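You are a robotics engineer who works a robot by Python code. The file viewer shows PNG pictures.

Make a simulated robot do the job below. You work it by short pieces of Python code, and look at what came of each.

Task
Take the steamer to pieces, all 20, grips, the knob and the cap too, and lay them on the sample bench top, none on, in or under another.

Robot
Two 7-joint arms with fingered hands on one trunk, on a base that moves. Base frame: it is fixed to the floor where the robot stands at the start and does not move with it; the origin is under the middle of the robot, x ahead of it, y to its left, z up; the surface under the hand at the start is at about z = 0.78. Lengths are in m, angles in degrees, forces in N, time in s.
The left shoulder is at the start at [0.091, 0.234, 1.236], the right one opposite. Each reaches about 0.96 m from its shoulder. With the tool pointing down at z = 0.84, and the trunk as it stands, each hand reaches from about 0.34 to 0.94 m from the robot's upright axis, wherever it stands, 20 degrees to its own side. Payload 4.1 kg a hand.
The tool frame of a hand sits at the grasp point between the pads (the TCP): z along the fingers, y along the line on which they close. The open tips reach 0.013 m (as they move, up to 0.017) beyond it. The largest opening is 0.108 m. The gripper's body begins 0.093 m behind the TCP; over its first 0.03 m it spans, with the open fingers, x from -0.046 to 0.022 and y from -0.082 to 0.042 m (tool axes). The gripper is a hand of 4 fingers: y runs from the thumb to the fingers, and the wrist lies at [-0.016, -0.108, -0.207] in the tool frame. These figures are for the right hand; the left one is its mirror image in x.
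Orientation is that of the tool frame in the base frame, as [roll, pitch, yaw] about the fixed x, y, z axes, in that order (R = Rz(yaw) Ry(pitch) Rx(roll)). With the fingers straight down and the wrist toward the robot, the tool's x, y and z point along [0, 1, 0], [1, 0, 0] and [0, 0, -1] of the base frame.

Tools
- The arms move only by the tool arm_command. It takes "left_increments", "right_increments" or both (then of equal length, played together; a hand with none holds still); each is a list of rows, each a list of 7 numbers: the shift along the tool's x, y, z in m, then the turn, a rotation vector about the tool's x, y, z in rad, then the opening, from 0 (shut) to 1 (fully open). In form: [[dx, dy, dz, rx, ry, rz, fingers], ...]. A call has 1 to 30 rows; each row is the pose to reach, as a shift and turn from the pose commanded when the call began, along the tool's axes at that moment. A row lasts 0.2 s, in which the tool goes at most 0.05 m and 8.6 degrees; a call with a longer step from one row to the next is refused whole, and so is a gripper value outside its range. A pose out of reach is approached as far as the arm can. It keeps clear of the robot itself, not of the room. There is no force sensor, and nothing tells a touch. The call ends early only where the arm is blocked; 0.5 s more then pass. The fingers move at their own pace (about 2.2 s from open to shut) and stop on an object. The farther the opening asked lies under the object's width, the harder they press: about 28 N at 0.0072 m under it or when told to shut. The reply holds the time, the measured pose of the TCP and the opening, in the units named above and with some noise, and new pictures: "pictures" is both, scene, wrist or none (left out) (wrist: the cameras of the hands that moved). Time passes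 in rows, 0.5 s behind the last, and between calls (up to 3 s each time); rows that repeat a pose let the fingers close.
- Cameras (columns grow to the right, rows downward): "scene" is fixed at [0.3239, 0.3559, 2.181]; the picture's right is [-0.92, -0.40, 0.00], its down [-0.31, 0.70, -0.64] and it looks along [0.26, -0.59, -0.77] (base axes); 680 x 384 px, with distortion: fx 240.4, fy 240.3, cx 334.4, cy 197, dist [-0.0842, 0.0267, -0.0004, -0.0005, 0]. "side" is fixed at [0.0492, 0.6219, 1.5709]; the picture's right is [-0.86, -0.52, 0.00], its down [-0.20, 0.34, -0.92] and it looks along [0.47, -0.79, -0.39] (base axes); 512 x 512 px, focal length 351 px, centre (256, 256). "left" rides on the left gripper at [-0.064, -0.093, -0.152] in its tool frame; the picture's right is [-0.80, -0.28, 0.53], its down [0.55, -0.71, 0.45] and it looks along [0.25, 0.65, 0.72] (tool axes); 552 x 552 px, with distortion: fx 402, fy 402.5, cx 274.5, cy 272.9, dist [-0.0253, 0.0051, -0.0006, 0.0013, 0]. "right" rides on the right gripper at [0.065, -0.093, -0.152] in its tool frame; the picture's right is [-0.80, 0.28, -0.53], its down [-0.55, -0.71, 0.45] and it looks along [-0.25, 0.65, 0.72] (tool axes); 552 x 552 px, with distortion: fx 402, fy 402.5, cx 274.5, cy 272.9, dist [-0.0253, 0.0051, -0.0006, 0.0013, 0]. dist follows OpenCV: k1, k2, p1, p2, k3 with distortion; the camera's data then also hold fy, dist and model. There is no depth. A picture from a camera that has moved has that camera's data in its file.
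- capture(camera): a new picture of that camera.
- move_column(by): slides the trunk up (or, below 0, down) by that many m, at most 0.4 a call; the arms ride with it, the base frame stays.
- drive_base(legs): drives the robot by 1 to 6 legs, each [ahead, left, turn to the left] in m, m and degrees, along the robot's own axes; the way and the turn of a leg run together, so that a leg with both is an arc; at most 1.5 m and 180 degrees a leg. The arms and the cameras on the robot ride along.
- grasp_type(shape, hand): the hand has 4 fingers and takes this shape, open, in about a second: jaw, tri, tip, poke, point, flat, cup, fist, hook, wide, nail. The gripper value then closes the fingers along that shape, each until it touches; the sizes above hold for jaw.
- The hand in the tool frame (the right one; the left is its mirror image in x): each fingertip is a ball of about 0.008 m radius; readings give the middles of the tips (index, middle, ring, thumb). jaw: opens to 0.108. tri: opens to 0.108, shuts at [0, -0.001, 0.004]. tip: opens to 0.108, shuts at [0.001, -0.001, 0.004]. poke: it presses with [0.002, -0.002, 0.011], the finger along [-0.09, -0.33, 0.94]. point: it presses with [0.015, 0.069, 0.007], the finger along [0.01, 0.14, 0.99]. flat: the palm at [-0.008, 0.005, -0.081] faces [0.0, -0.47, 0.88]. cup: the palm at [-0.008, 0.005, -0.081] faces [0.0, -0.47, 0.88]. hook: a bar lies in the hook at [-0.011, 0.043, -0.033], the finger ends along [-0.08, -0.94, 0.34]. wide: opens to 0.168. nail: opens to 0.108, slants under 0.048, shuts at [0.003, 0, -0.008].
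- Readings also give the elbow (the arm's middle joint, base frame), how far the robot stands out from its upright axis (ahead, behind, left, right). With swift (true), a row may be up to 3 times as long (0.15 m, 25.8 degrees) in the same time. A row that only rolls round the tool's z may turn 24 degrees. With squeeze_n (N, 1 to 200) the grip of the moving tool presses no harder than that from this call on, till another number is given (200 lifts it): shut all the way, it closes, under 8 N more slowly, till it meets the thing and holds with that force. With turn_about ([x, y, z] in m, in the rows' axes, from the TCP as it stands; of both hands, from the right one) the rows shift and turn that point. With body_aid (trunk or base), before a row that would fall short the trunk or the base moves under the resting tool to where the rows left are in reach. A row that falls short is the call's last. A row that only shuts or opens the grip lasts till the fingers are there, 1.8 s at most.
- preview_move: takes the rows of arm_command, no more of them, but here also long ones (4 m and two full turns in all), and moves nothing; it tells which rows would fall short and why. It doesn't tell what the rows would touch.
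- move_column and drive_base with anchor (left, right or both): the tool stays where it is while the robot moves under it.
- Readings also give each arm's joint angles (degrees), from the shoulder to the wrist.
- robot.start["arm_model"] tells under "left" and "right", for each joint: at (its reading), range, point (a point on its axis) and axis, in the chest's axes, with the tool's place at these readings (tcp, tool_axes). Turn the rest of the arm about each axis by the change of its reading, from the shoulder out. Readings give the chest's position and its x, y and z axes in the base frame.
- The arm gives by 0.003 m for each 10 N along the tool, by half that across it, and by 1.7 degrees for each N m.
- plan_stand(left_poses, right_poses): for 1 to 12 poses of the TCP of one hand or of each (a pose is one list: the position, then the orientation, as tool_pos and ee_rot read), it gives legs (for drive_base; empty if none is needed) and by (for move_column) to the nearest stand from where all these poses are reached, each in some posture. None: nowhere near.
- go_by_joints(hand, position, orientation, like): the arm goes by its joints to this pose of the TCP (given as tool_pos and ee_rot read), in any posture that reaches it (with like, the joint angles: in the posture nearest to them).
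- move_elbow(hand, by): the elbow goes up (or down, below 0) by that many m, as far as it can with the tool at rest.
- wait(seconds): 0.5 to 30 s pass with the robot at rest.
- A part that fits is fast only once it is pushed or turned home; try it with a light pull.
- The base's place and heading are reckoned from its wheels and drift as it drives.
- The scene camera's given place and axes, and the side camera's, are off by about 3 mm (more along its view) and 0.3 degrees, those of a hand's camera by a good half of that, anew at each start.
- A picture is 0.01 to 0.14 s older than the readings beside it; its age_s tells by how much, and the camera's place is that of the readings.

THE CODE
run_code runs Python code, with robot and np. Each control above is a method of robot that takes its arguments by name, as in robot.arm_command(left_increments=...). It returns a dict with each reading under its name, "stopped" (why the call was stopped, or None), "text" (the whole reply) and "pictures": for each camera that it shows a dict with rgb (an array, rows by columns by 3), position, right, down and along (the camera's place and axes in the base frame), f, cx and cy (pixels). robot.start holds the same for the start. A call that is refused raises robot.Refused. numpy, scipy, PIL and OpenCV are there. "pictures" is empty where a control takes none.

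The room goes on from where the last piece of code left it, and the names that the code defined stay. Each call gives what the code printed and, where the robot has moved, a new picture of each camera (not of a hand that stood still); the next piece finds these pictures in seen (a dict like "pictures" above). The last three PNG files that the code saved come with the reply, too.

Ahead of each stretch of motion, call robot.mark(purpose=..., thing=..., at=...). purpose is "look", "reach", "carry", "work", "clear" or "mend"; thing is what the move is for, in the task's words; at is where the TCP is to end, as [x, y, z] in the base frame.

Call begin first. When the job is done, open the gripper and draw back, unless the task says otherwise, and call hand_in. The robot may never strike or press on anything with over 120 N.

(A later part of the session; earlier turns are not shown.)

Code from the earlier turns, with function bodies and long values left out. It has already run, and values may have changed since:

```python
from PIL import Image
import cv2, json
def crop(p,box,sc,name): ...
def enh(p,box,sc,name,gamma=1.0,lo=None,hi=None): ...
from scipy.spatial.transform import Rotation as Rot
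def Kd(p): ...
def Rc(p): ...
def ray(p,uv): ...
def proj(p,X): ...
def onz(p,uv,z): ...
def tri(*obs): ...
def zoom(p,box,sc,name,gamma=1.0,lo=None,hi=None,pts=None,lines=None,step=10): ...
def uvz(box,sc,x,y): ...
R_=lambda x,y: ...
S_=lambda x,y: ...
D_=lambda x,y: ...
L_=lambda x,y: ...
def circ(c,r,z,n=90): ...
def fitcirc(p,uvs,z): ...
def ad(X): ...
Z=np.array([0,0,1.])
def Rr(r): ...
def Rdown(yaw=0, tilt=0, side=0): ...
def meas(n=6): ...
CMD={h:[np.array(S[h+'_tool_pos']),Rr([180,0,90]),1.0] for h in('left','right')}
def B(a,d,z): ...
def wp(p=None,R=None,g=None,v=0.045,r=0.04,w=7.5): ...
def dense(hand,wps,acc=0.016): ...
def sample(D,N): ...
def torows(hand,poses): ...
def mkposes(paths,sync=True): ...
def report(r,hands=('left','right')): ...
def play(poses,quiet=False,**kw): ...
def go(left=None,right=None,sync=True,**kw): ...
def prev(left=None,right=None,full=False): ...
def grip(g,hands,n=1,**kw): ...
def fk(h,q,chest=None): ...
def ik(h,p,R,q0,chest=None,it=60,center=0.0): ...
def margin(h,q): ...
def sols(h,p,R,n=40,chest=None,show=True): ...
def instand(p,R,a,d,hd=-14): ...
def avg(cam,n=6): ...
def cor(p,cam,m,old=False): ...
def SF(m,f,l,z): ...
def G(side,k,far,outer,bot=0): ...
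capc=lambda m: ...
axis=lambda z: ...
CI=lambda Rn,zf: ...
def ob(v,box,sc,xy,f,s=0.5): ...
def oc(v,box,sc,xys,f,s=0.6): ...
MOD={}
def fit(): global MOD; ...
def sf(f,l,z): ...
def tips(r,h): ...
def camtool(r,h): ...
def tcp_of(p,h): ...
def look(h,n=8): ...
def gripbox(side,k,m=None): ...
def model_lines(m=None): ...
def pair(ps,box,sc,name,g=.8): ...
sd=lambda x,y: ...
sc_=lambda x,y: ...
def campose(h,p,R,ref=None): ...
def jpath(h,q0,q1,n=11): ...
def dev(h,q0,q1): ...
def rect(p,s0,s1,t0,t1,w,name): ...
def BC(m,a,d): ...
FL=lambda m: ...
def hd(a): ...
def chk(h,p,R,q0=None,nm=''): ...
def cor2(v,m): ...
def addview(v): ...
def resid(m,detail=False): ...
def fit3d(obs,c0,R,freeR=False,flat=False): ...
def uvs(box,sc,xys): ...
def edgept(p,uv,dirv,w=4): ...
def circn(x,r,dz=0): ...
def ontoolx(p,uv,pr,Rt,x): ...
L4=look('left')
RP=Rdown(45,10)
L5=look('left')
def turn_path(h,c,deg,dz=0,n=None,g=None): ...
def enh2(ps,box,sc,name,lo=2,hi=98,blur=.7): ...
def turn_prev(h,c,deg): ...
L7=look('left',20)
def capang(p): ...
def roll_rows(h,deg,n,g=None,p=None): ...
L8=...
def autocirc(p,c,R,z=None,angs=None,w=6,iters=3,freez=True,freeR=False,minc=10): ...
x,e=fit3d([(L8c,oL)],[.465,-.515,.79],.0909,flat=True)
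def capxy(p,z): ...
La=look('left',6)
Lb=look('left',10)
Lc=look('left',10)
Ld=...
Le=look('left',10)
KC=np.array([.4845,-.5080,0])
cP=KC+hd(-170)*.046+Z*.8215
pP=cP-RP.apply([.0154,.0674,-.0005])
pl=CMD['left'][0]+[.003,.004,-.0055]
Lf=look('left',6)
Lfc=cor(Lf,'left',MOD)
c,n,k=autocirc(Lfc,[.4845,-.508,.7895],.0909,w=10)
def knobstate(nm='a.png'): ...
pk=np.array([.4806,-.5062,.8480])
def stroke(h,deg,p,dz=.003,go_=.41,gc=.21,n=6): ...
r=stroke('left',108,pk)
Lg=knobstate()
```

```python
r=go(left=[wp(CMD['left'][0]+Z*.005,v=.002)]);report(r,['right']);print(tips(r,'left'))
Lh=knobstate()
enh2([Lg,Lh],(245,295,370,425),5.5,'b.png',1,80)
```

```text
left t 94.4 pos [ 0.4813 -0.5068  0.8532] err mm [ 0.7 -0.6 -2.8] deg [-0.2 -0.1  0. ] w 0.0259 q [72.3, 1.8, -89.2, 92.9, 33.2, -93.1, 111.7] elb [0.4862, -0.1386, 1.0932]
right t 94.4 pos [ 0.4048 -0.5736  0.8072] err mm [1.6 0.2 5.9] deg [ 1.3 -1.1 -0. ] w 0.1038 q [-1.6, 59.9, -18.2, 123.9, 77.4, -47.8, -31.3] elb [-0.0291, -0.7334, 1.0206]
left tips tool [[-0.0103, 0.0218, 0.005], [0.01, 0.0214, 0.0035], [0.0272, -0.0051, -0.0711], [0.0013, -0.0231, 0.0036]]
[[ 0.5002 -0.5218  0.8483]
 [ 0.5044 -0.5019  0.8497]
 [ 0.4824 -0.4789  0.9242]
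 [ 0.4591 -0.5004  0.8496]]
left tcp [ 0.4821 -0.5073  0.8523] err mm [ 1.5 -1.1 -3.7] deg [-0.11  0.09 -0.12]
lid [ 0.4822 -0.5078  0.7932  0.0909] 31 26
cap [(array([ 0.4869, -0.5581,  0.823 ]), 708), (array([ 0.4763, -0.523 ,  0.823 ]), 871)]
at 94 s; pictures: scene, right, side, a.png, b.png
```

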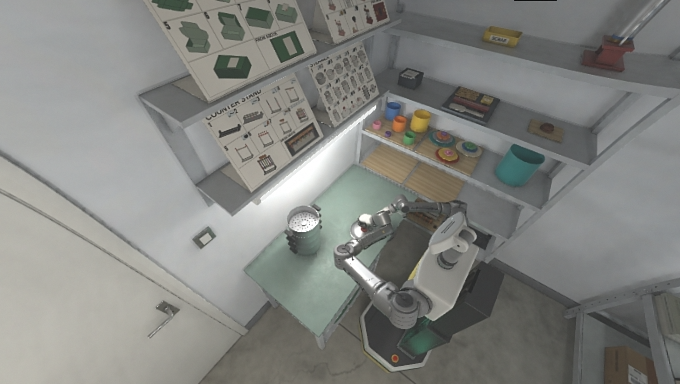

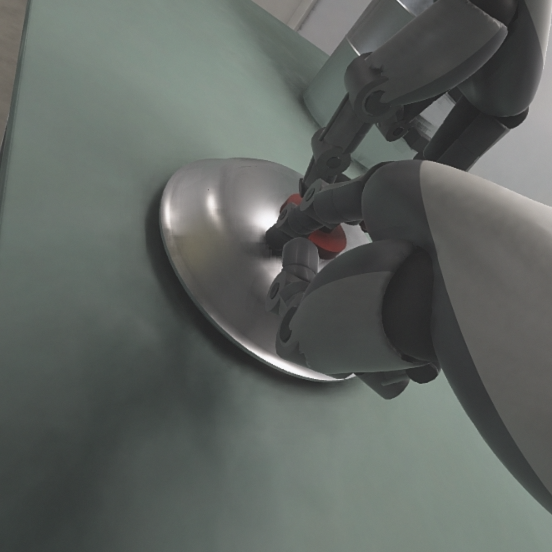

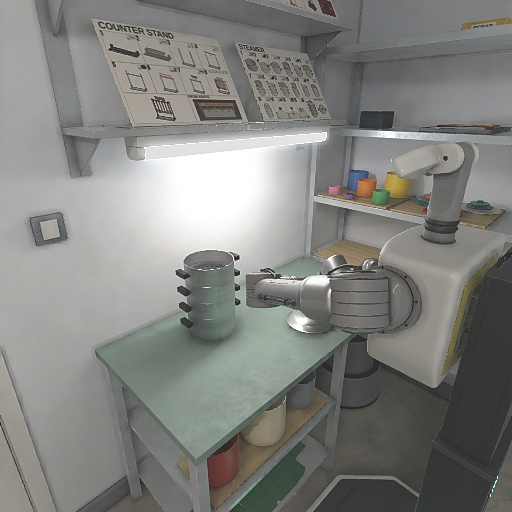

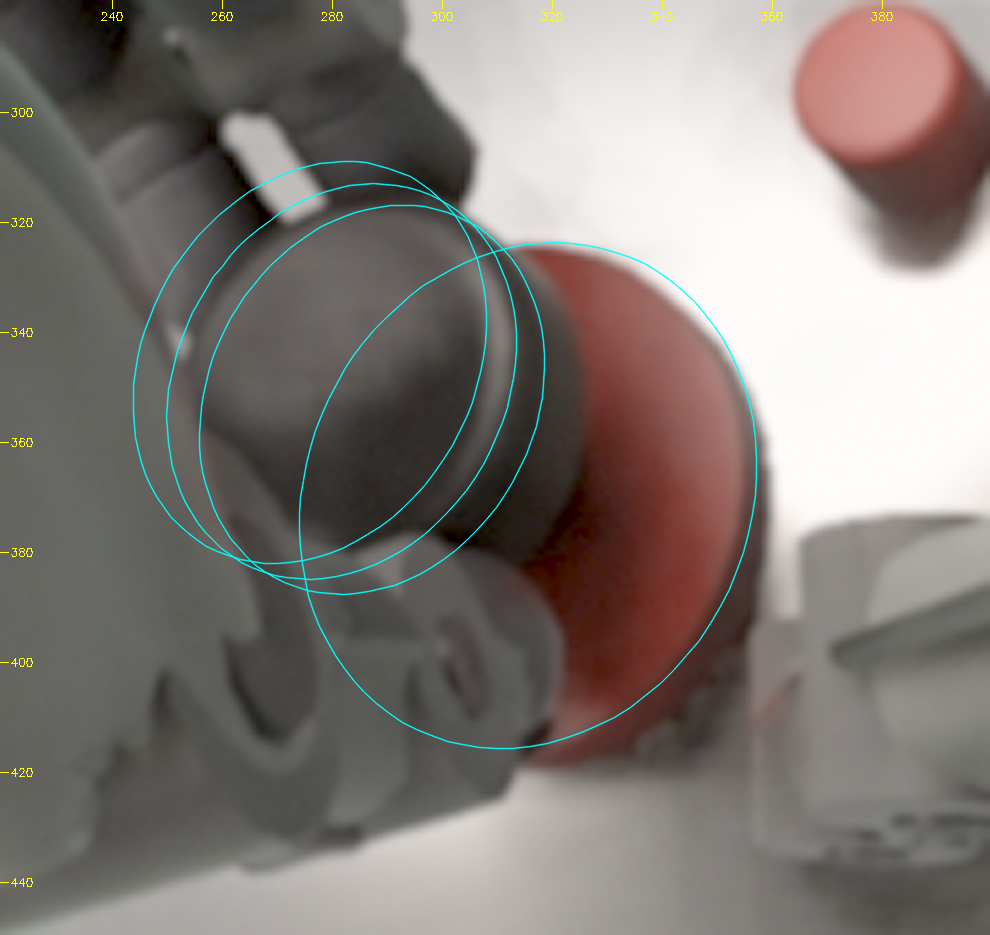

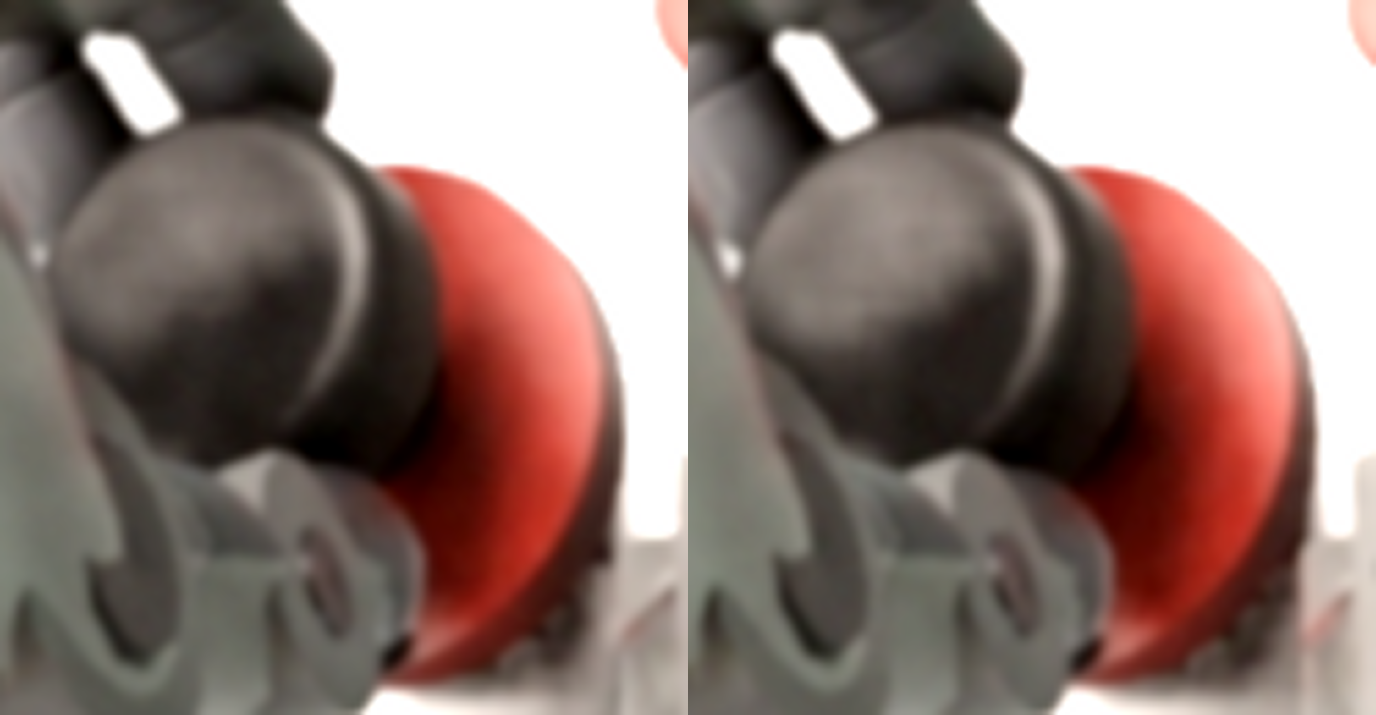

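```python
def edges_along(p,c,R,angs,w,chan=None,minc=6):
    g=cv2.GaussianBlur(p['rgb'].astype(np.float32),(0,0),.7)
    if chan is not None: g=chan(g)[...,None]
    t=np.radians(angs);d=np.c_[np.cos(t),np.sin(t),0*t];uv=proj(p,c+R*d);tn=proj(p,c+R*np.c_[np.cos(t+.01),np.sin(t+.01),0*t])-uv;n=np.c_[tn[:,1],-tn[:,0]];n/=np.linalg.norm(n,axis=1)[:,None]
    s=np.linspace(-w-1,w+1,int((2*w+2)*5)+1);pts=[]
    for a,b in zip(uv,n):
        q=(a+s[:,None]*b).astype(np.float32);v=cv2.remap(g,q[None,:,0].copy(),q[None,:,1].copy(),cv2.INTER_CUBIC)[0].reshape(len(s),-1);gr=np.linalg.norm(v[10:]-v[:-10],axis=1);k=np.argmax(gr)
        if gr[k]>minc and 0<k<len(gr)-1: pts.append(q[5+k])
    return np.array(pts,float)
red=lambda g:100*(g[...,0]-g[...,1])/(g[...,0]+g[...,1]+10)
for nm,p,c0 in[('L4 0',L4,(.4653,-.518)),('L8 22',L8,(.479,-.5186)),('La 22',La,(.479,-.5186)),('Lb 134',Lb,(.479,-.5186)),('Ld 365',Ld,(.477,-.5186)),('Lf 465',Lf,(.4816,-.5055)),('Lg 575',Lg,(.482,-.5076)),('Lh 575',Lh,(.482,-.5076))]:
    pc=cor(p,'left',MOD);c,n,k=autocirc(pc,[*c0,.7897],.0909,w=10,freez=True)
    ca=np.degrees(np.arctan2(*(np.array(pc['position'])[:2]-c[:2])[::-1]));angs=ca+np.arange(20,85,3)
    pts=edges_along(pc,np.r_[c[:2],c[2]+.051],.017,angs,6,red)
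    zs=np.linspace(.044,.058,57);cost=[np.median(np.abs(np.linalg.norm(np.array([onz(pc,u,c[2]+z)[:2] for u in pts])-c[:2],axis=1)-.017)) for z in zs]
    pts2=edges_along(pc,np.r_[c[:2],c[2]+.027],.024,angs,6)
    zs2=np.linspace(.02,.035,61);cost2=[np.median(np.abs(np.linalg.norm(np.array([onz(pc,u,c[2]+z)[:2] for u in pts2])-c[:2],axis=1)-.024)) for z in zs2]
    print(nm,c,n,k,'head bottom',round(zs[np.argmin(cost)]*1e3,1),round(min(cost)*1e3,2),len(pts),'collar bottom',round(zs2[np.argmin(cost2)]*1e3,1),round(min(cost2)*1e3,2))
```

```text
L4 0 [ 0.4664 -0.5194  0.7915  0.0909] 49 42 head bottom 49.8 0.12 13 collar bottom 24.5 0.19
L8 22 [ 0.4793 -0.5186  0.7904  0.0909] 34 31 head bottom 47.5 0.33 12 collar bottom 26.3 0.09
Traceback (most recent call last):
  File "code65", line 16, in <module>
    zs=np.linspace(.044,.058,57);cost=[np.median(np.abs(np.linalg.norm(np.array([onz(pc,u,c[2]+z)[:2] for u in pts])-c[:2],axis=1)-.017)) for z in zs]
                                                                       ~~~~~~~~~~~~~~~~~~~~~~~~~~~~~~~~~~~~~~~~~~~~~^~~~~~
ValueError: operands could not be broadcast together with shapes (0,) (2,)
at 94 s; pictures: none, as the robot has not moved
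```

```python
def zfit(pc,pts,cxy,R,z0,z1):
    zs=np.linspace(z0,z1,121);cost=[np.median(np.abs(np.linalg.norm(np.array([onz(pc,u,z)[:2] for u in pts])-cxy,axis=1)-R)) for z in zs];return zs[np.argmin(cost)],min(cost)
for nm,p,c0 in[('L4 0',L4,(.4653,-.518)),('L5 0 pulled',L5,(.466,-.518)),('L7 22',L7,(.464,-.52)),('L8 22',L8,(.479,-.5186)),('La 22',La,(.479,-.5186)),('Lb 134',Lb,(.479,-.5186)),('Lc 134',Lc,(.479,-.5186)),('Ld 365',Ld,(.477,-.5186)),('Le 365',Le,(.477,-.5186)),('Lf 465',Lf,(.4816,-.5055)),('Lg 575',Lg,(.482,-.5076)),('Lh 575',Lh,(.482,-.5076))]:
  try:
    pc=cor(p,'left',MOD);c,n,k=autocirc(pc,[*c0,.7897],.0909,w=12,freez=True)
    c,n,k=autocirc(pc,c[:3],.0909,w=4,freez=True)
    ca=np.degrees(np.arctan2(*(np.array(pc['position'])[:2]-c[:2])[::-1]));angs=ca+np.arange(15,85,3)
    pts=edges_along(pc,np.r_[c[:2],c[2]+.050],.017,angs,8,red,3);pts2=edges_along(pc,np.r_[c[:2],c[2]+.027],.024,angs,7)
    a=zfit(pc,pts,c[:2],.017,c[2]+.04,c[2]+.06);b=zfit(pc,pts2,c[:2],.024,c[2]+.017,c[2]+.037)
    print(nm,c[:3],n,k,'head %.1f (%.2f,%d) collar %.1f (%.2f) diff %.1f'%((a[0]-c[2])*1e3,a[1]*1e3,len(pts),(b[0]-c[2])*1e3,b[1]*1e3,(a[0]-b[0])*1e3))
  except Exception as e: print(nm,'fail',e)
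```

```text
L4 0 [ 0.4664 -0.5194  0.7915] 49 42 head 49.8 (0.09,19) collar 24.5 (0.25) diff 25.3
L5 0 pulled fail operands could not be broadcast together with shapes (0,) (2,) 
L7 22 [ 0.466  -0.5193  0.794 ] 24 24 head 45.7 (0.35,4) collar 27.3 (0.25) diff 18.3
L8 22 [ 0.4793 -0.5186  0.7905] 34 31 head 48.7 (0.29,24) collar 27.0 (0.10) diff 21.7
La 22 [ 0.4786 -0.5212  0.7915] 40 39 head 48.2 (0.32,19) collar 24.2 (0.63) diff 24.0
Lb 134 [ 0.4789 -0.5215  0.7903] 36 33 head 48.2 (0.76,18) collar 28.2 (0.30) diff 20.0
Lc 134 [ 0.4789 -0.5223  0.7918] 36 33 head 46.8 (0.94,14) collar 28.0 (0.20) diff 18.8
Ld 365 [ 0.4787 -0.5198  0.7895] 35 35 head 47.5 (1.54,19) collar 25.5 (0.18) diff 22.0
Le 365 [ 0.4788 -0.5187  0.7925] 35 35 head 48.0 (1.28,12) collar 24.3 (0.24) diff 23.7
Lf 465 fail operands could not be broadcast together with shapes (0,) (2,) 
Lg 575 [ 0.4821 -0.5076  0.7902] 31 30 head 50.2 (0.23,24) collar 27.0 (0.41) diff 23.2
Lh 575 [ 0.4822 -0.5078  0.7932] 31 25 head 49.2 (0.12,23) collar 26.2 (0.68) diff 23.0
at 94 s; pictures: none, as the robot has not moved
```

```python
ims=[]
for nm,p,c0 in[('L4 0',L4,(.4653,-.518)),('La 22',La,(.479,-.5186)),('Lb 134',Lb,(.479,-.5186)),('Ld 365',Ld,(.477,-.5186)),('Lf 465',Lf,(.4816,-.5055)),('Lg 575',Lg,(.482,-.5076))]:
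    pc=cor(p,'left',MOD);c,n,k=autocirc(pc,[*c0,.7902],.0909,w=12,freez=False);c,n,k=autocirc(pc,c[:3],.0909,w=4,freez=False)
    xx=np.r_[c[:3],0,0,0];u=proj(pc,c[:3]+Z*.04)[0].round().astype(int);box=(u[0]-35,u[1]-55,u[0]+62,u[1]+45)
    zoom(pc,box,5,'t.png',.45,step=1000,lines=[circn(xx,.024,.0262),circn(xx,.017,.0485),circn(xx,.017,.0595)]);a=np.array(Image.open('t.png'));cv2.putText(a,nm,(5,20),0,.7,(255,255,0),2);ims.append(a);print(nm,c,n,k)
Image.fromarray(np.vstack([np.hstack(ims[:3]),np.hstack(ims[3:])])).save('a.png')
import os;os.remove('t.png')
```

```text
L4 0 [ 0.4666 -0.5197  0.7902  0.0909] 49 29
La 22 [ 0.4781 -0.5214  0.7902  0.0909] 42 34
Lb 134 [ 0.4789 -0.5215  0.7902  0.0909] 36 33
Ld 365 [ 0.4785 -0.5196  0.7902  0.0909] 38 31
Lf 465 [ 0.4817 -0.5059  0.7902  0.0909] 19 13
Lg 575 [ 0.4821 -0.5076  0.7902  0.0909] 31 30
at 94 s; pictures: a.png
```

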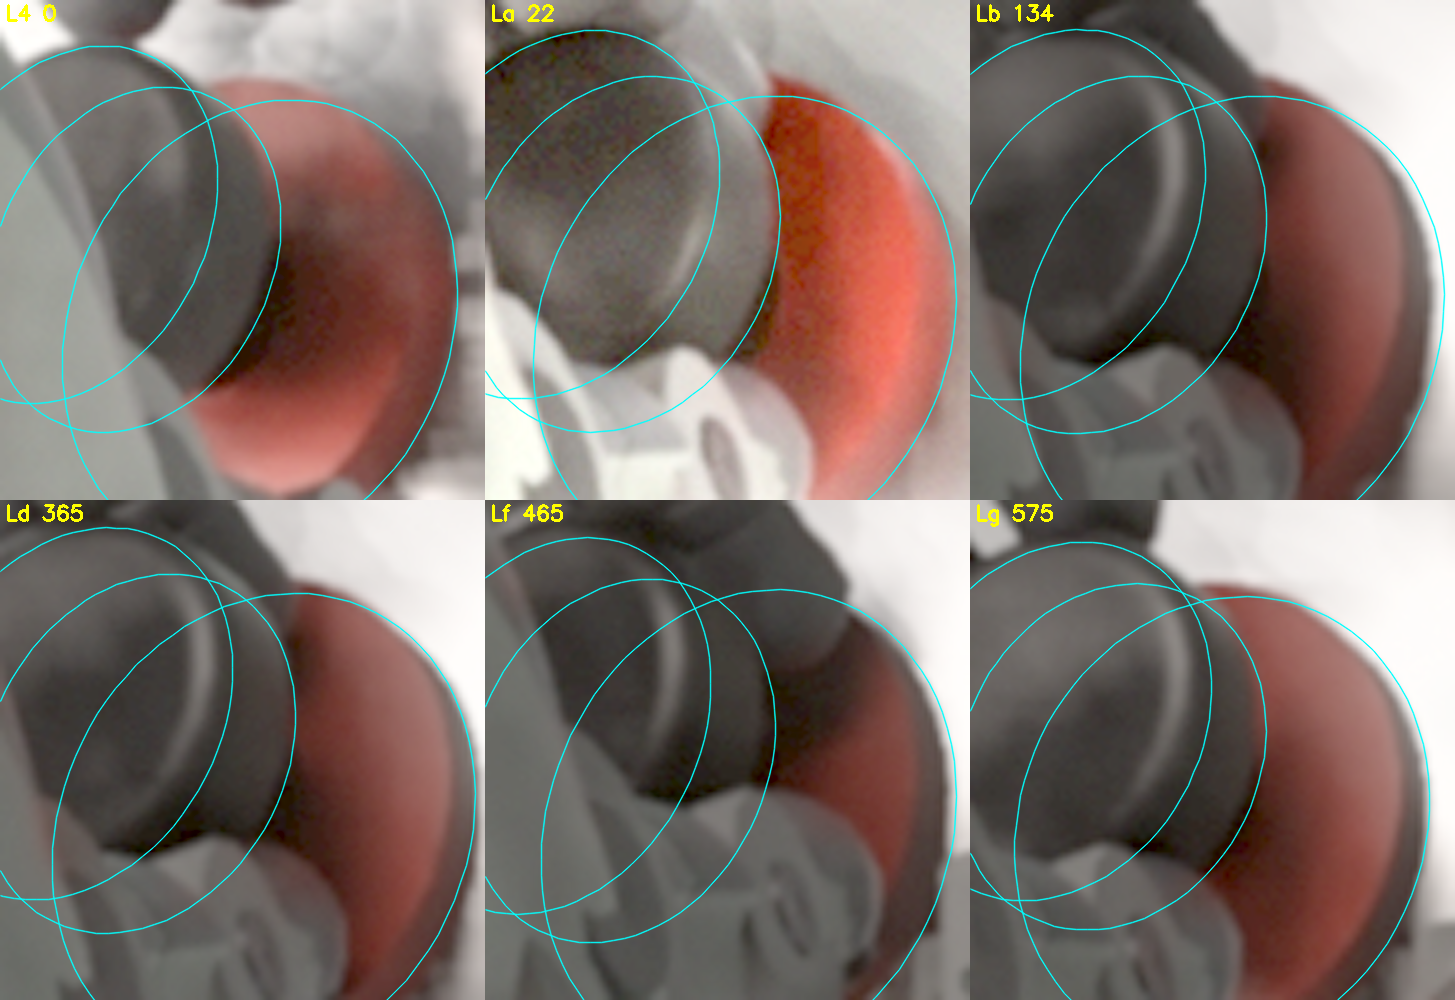

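```python
pk=np.array([.4812,-.5072,.8475]);p0,R0,g0=CMD['left']
ps=[(p0*.5+pk*.5,R0,g0),(pk,R0,g0),(pk,R0,g0),(pk,R0,.41)];CMD_=CMD['left']
n=6;w=np.sin(np.pi*(np.arange(n)+.5)/n)**.35;t=np.cumsum(w)/w.sum()
ps+=[(pk,Rot.from_euler('z',-108*q,degrees=True)*R0,.41) for q in t]
r=play({'left':ps});print(tips(r,'left'));report(r,['right'])
Li=look('left',30)
def overlay(items,name,zr=.7902):
    ims=[]
    for nm,p,c0 in items:
        pc=cor(p,'left',MOD);c,n,k=autocirc(pc,[*c0,zr],.0909,w=12,freez=False);c,n,k=autocirc(pc,c[:3],.0909,w=3,freez=False)
        xx=np.r_[c[:3],0,0,0];u=proj(pc,c[:3]+Z*.04)[0].round().astype(int);box=(u[0]-50,u[1]-60,u[0]+62,u[1]+50)
        zoom(pc,box,6,'t.png',.45,step=1000,lines=[circn(xx,.024,.0262),circn(xx,.017,.0485),circn(xx,.017,.0595)]);a=np.array(Image.open('t.png'));cv2.putText(a,nm,(5,20),0,.7,(255,255,0),2);ims.append(a);print(nm,c,n,k)
    os.remove('t.png');Image.fromarray(np.hstack(ims)).save(name)
overlay([('22',L8,(.479,-.5186)),('575',Li,(.482,-.5076))],'a.png')
```

```text
left t 98.5 pos [ 0.4807 -0.5068  0.8473] err mm [-0.5  0.4 -0.2] deg [-0.2  0.1 -0. ] w 0.0428 q [88.7, 12.9, -96.4, 84.6, 109.1, -31.9, -30.4] elb [0.5277, -0.1158, 1.2079]
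left tips tool [[-0.0099, 0.0294, 0.0047], [0.0105, 0.0301, 0.004], [0.0273, -0.0075, -0.0595], [0.0037, -0.0304, 0.0038]]
[[ 0.4571 -0.5269  0.8427]
 [ 0.4742 -0.538   0.8434]
 [ 0.5081 -0.5143  0.9068]
 [ 0.4995 -0.4827  0.8434]]
right t 98.5 pos [ 0.4046 -0.5728  0.8065] err mm [1.4 1.  5.2] deg [ 1.3 -1.2 -0.2] w 0.1038 q [-1.6, 60.0, -17.5, 124.5, 77.4, -48.4, -30.6] elb [-0.0337, -0.7311, 1.0175]
left tcp [ 0.4811 -0.507   0.8473] err mm [-0.1  0.2 -0.2] deg [0.03 0.15 0.09]
22 [ 0.4792 -0.5186  0.7902  0.0909] 32 31
575 [ 0.4807 -0.5058  0.7902  0.0909] 42 39
at 98 s; pictures: scene, left, side, a.png
```

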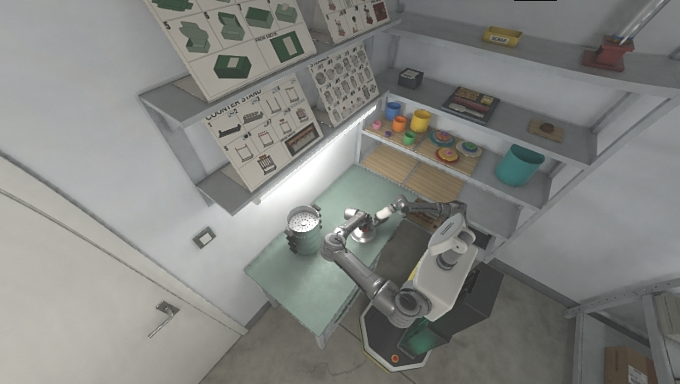

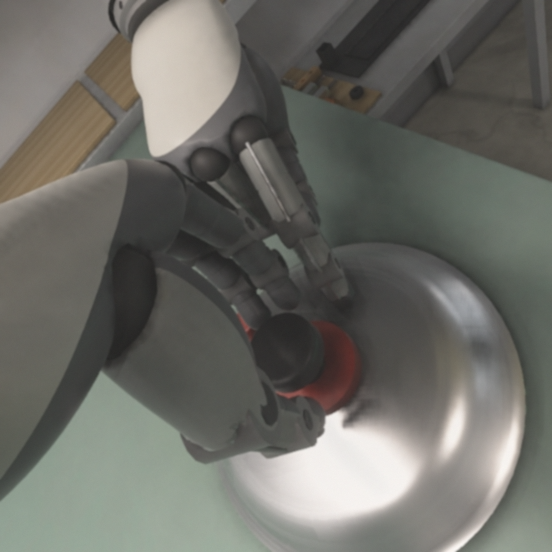

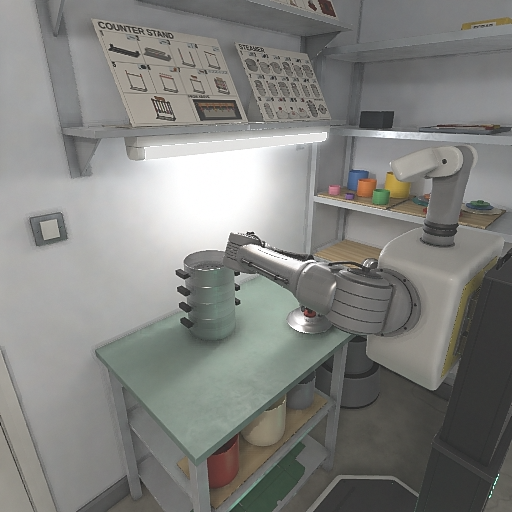

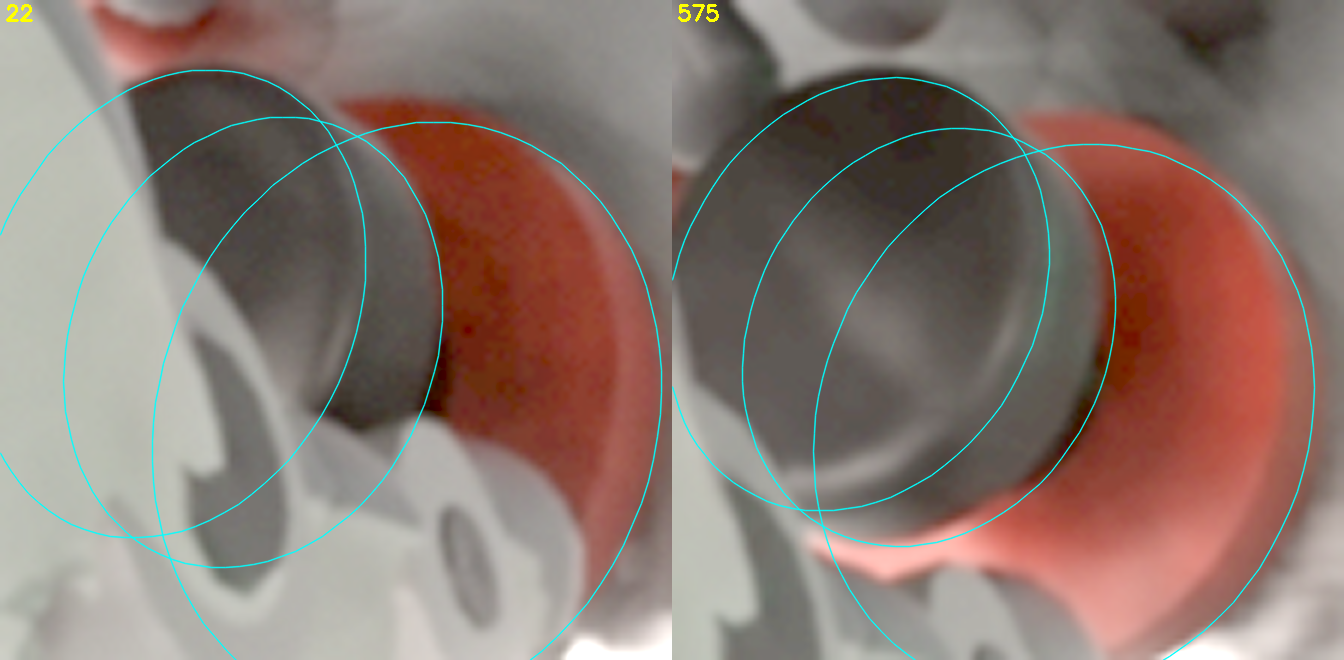

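```python
n=6;w=np.sin(np.pi*(np.arange(n)+.5)/n)**.35;TT=np.cumsum(w)/w.sum()
def fwd(pk,deg=110,dz=.003,gc=.21):
    p0,R0,g0=CMD['left'];ps=[(pk,R0,gc)] if np.linalg.norm(pk-p0)<1e-5 else [(pk,R0,g0),(pk,R0,gc)]
    return play({'left':ps+[(pk+Z*dz*q,Rot.from_euler('z',deg*q,degrees=True)*R0,gc) for q in TT]},quiet=True)
def back(pk,deg=110,go_=.41):
    p0,R0,g0=CMD['left']
    return play({'left':[(p0,R0,go_)]+[(p0+(pk-p0)*q,Rot.from_euler('z',-deg*q,degrees=True)*R0,go_) for q in TT]},quiet=True)
def sag(r,h='left',n=1):
    t,_=tcp_of(robot.capture(camera=h)['pictures'][h],h);return round((r[h+'_tool_pos'][2]-CMD[h][0][2])*1e3,1),round((t[2]-CMD[h][0][2])*1e3,1)
robot.mark(purpose='work',thing='knob, unscrew',at=pk.tolist())
pics=[]
for i in range(3):
    r=fwd(pk);s=sag(r);print('stroke',i,'sag',s,'w',r['left_width'],'right',np.round((np.array(r['right_tool_pos'])-CMD['right'][0])*1e3,1))
    if s[0]>-1.1: print('maybe free');break
    pk=pk+Z*.0003;r=back(pk);pics.append(look('left',12))
if pics: overlay([('575',Li,(.482,-.5076)),('now',pics[-1],(.481,-.506))],'a.png')
```

```text
stroke 0 sag (np.float64(-1.5), np.float64(-1.5)) w 0.0273 right [0.8 0.1 5.3]
left tcp [ 0.4811 -0.507   0.8481] err mm [-0.1  0.2  0.3] deg [ 0.26  0.01 -0.01]
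stroke 1 sag (np.float64(-1.8), np.float64(-1.2)) w 0.0264 right [ 0.9 -0.   5.1]
left tcp [ 0.4808 -0.5076  0.8483] err mm [-0.4 -0.4  0.2] deg [0.1  0.24 0.02]
stroke 2 sag (np.float64(-0.9), np.float64(-1.2)) w 0.0267 right [0.7 0.1 5.3]
maybe free
575 [ 0.4807 -0.5058  0.7902  0.0909] 42 39
now [ 0.4802 -0.5063  0.7902  0.0909] 44 38
at 114 s; pictures: scene, left, side, a.png
```

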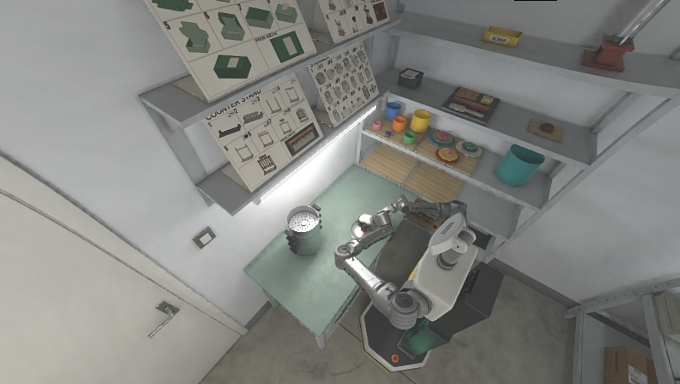

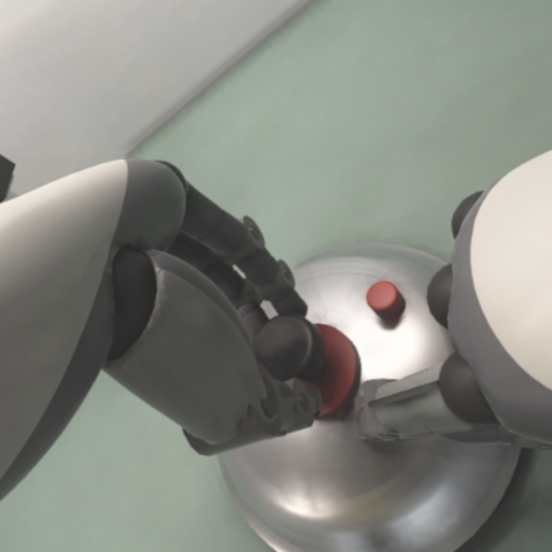

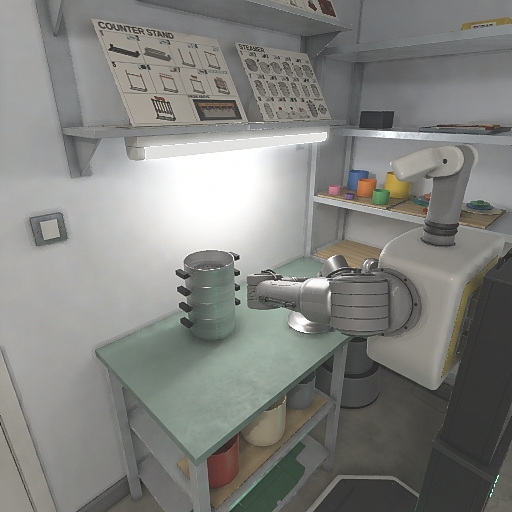

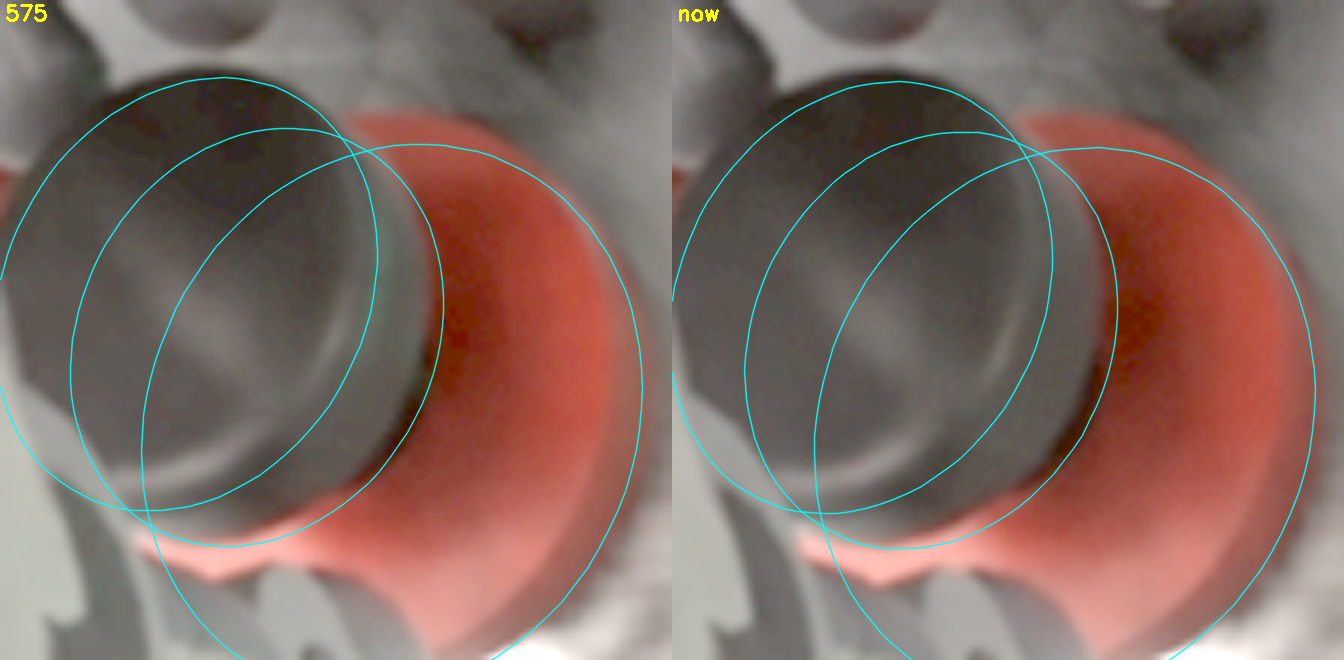

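```python
Lj=look('left',8)
r=go(left=[wp(CMD['left'][0]+Z*.004,v=.002)]);print(sag(r));report(r,['right'])
Lk=look('left',8)
enh2([Lj,Lk],(245,295,370,425),5.5,'b.png',1,80)
```

```text
left tcp [ 0.4819 -0.5074  0.8499] err mm [ 0.7 -0.2 -1.2] deg [-0.11  0.32 -0.22]
left t 115.0 pos [ 0.4807 -0.5066  0.8507] err mm [-0.5  0.6 -4.4] deg [ 0.1  0.2 -0.2] w 0.026 q [72.5, 1.2, -88.3, 92.4, 34.0, -94.7, 112.4] elb [0.4822, -0.1438, 1.0864]
(np.float64(-4.4), np.float64(-3.8))
right t 115.0 pos [ 0.4038 -0.574   0.8071] err mm [ 0.6 -0.2  5.8] deg [ 1.4 -1.1 -0.1] w 0.0001 q [-1.7, 60.1, -17.4, 124.4, 77.8, -48.3, -30.9] elb [-0.0301, -0.7339, 1.0183]
left tcp [ 0.4823 -0.5083  0.8513] err mm [ 1.1 -1.1 -3.8] deg [ 0.18  0.24 -0.28]
at 115 s; pictures: scene, right, side, b.png
```

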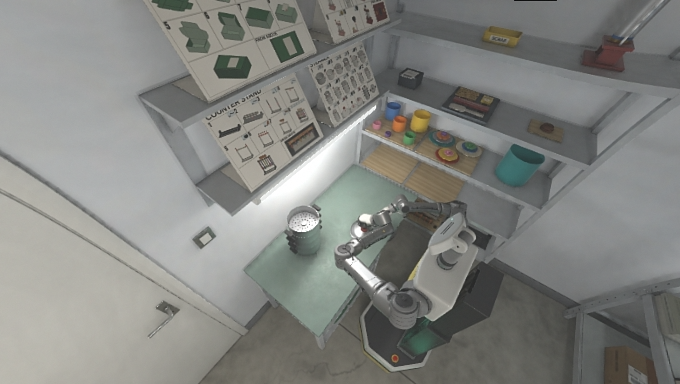

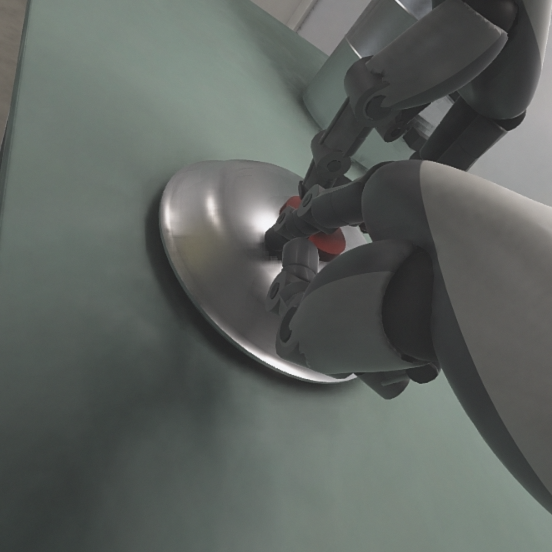

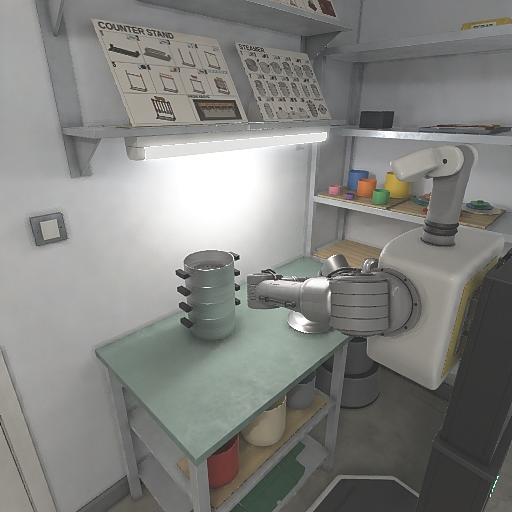

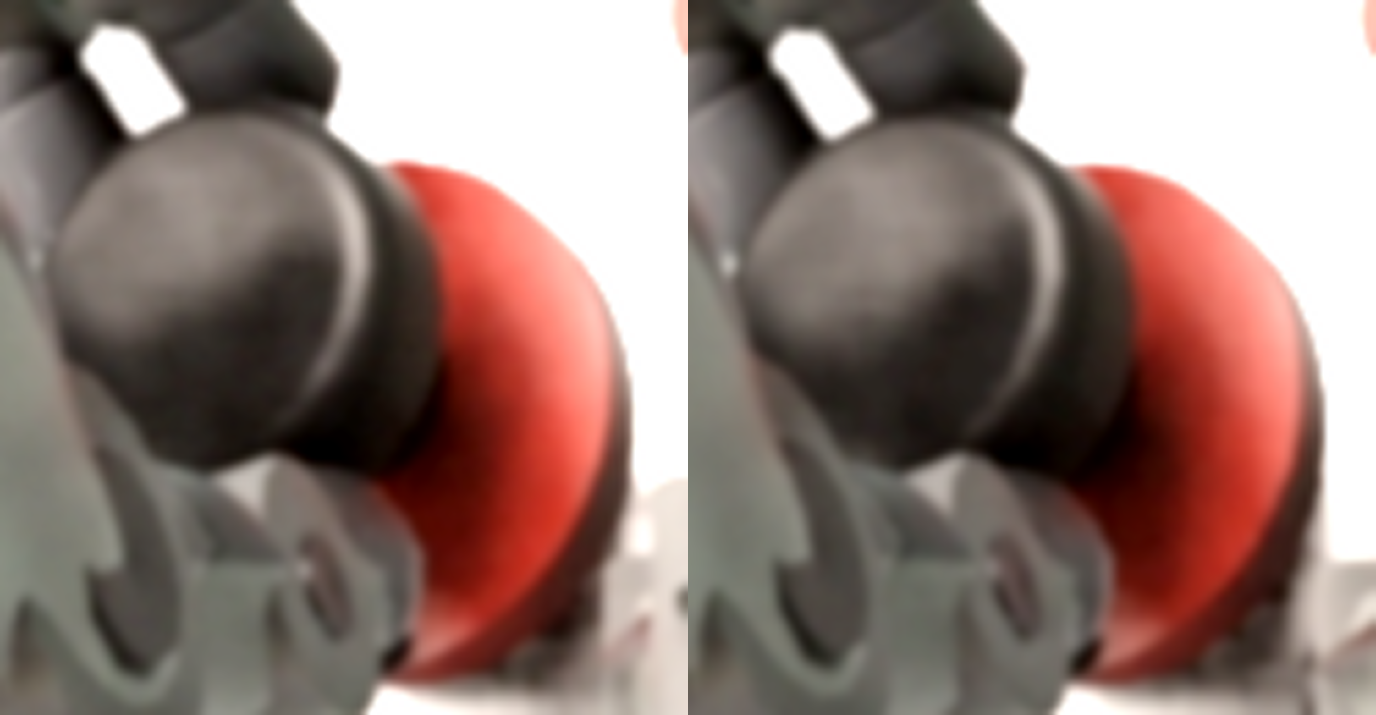

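```python
robot.mark(purpose='work',thing='knob, unscrew',at=pk.tolist())
nst=0
for i in range(6):
    pk=pk+Z*.0003;r=back(pk);pics.append(look('left',8) if i in(0,5) else None)
    r=fwd(pk,dz=.0042);s=sag(r);nst+=1;print('stroke',i,'sag',s,'w',r['left_width'],'right',np.round((np.array(r['right_tool_pos'])-CMD['right'][0])*1e3,1))
    if np.mean(s)>-1.1: print('maybe free');break
pp=[p for p in pics if p is not None]
overlay([('575',Li,(.482,-.5076)),('now',pp[-1],(.481,-.506))],'a.png')
```

```text
left tcp [ 0.4806 -0.5086  0.8483] err mm [-0.6 -1.4 -0.1] deg [ 0.07 -0.11 -0.01]
stroke 0 sag (np.float64(-2.9), np.float64(-2.9)) w 0.0273 right [1.  0.2 4.9]
stroke 1 sag (np.float64(-2.8), np.float64(-2.8)) w 0.0258 right [0.9 0.2 5.4]
stroke 2 sag (np.float64(-3.0), np.float64(-2.4)) w 0.0261 right [ 0.9 -0.3  6.7]
stroke 3 sag (np.float64(-3.0), np.float64(-2.5)) w 0.0262 right [ 0.7 -0.3  6. ]
stroke 4 sag (np.float64(-3.3), np.float64(-2.8)) w 0.0268 right [ 1.1 -0.1  6.2]
left tcp [ 0.4828 -0.508   0.8497] err mm [ 1.6 -0.8 -0.2] deg [-0.13 -0.18 -0.19]
stroke 5 sag (np.float64(-1.1), np.float64(0.1)) w 0.0272 right [-0.1  0.1  5.4]
maybe free
575 [ 0.4807 -0.5058  0.7902  0.0909] 42 39
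now [ 0.4822 -0.507   0.7902  0.0909] 43 38
at 153 s; pictures: scene, side, a.png
```

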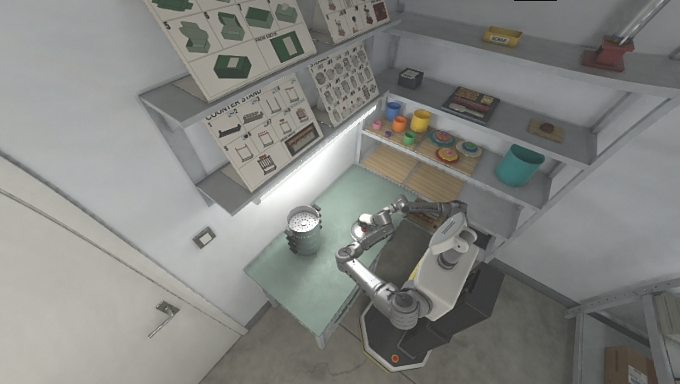

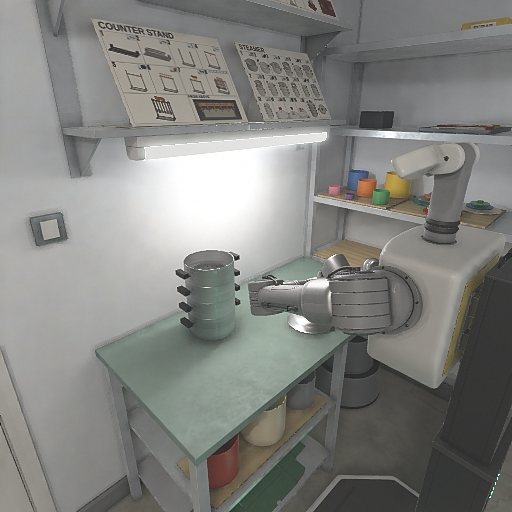

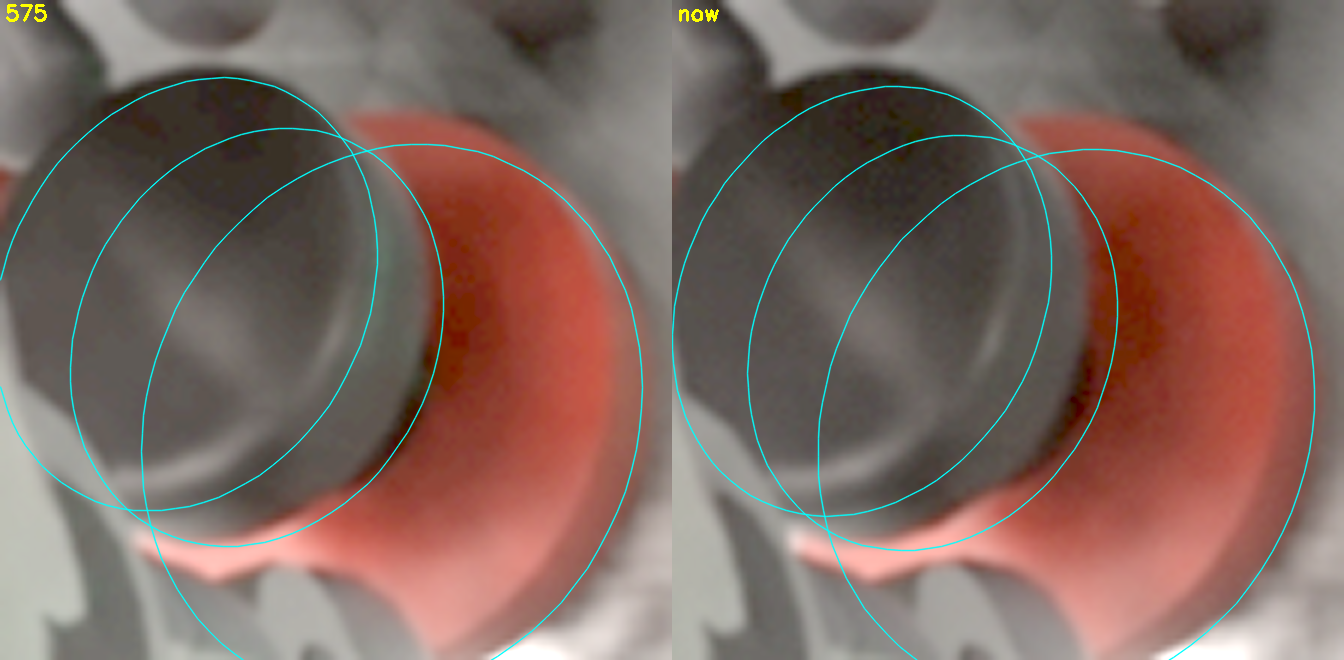

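```python
robot.mark(purpose='carry',thing='knob',at=(CMD['left'][0]+Z*.02).tolist())
r=go(left=[wp(CMD['left'][0]+Z*.006,v=.003)]);s=sag(r);print(s)
if np.mean(s)>-1.5:
    r=go(left=[wp(CMD['left'][0]+Z*.016,v=.008)]);print(sag(r),tips(r,'left'))
report(r,['right'])
Lk=look('left',8);zoom(Lk,(190,220,552,552),3,'a.png',.6,step=20)
```

```text
left t 154.5 pos [ 0.4816 -0.5056  0.8603] err mm [0.4 1.6 0.2] deg [ 0.2 -0.2 -0. ] w 0.0264 q [69.4, 0.4, -85.3, 91.9, 30.5, -97.2, 109.1] elb [0.4721, -0.138, 1.075]
(np.float64(0.2), np.float64(-0.2))
left t 155.6 pos [ 0.4809 -0.507   0.8776] err mm [-0.3  0.2  1.5] deg [ 0.2 -0.1 -0.1] w 0.0264 q [70.2, 0.6, -83.7, 93.2, 31.4, -98.9, 108.6] elb [0.4764, -0.1421, 1.0825]
left tips tool [[-0.0098, 0.0213, 0.0039], [0.0103, 0.0207, 0.0038], [0.0265, -0.0037, -0.0717], [0.0006, -0.0229, 0.0025]]
(np.float64(1.5), np.float64(1.0)) [[ 0.4999 -0.5207  0.8737]
 [ 0.5032 -0.5009  0.8739]
 [ 0.4822 -0.4805  0.9494]
 [ 0.4585 -0.502   0.8751]]
right t 155.6 pos [ 0.4029 -0.5733  0.807 ] err mm [-0.3  0.5  5.7] deg [ 1.3 -1.1  0.1] w 0.1037 q [-1.5, 59.9, -18.2, 123.9, 77.4, -48.0, -31.3] elb [-0.0294, -0.733, 1.0236]
left tcp [ 0.4817 -0.5076  0.8771] err mm [ 0.5 -0.4  1. ] deg [ 0.2  -0.15 -0.14]
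at 156 s; pictures: scene, right, left, side, a.png
```

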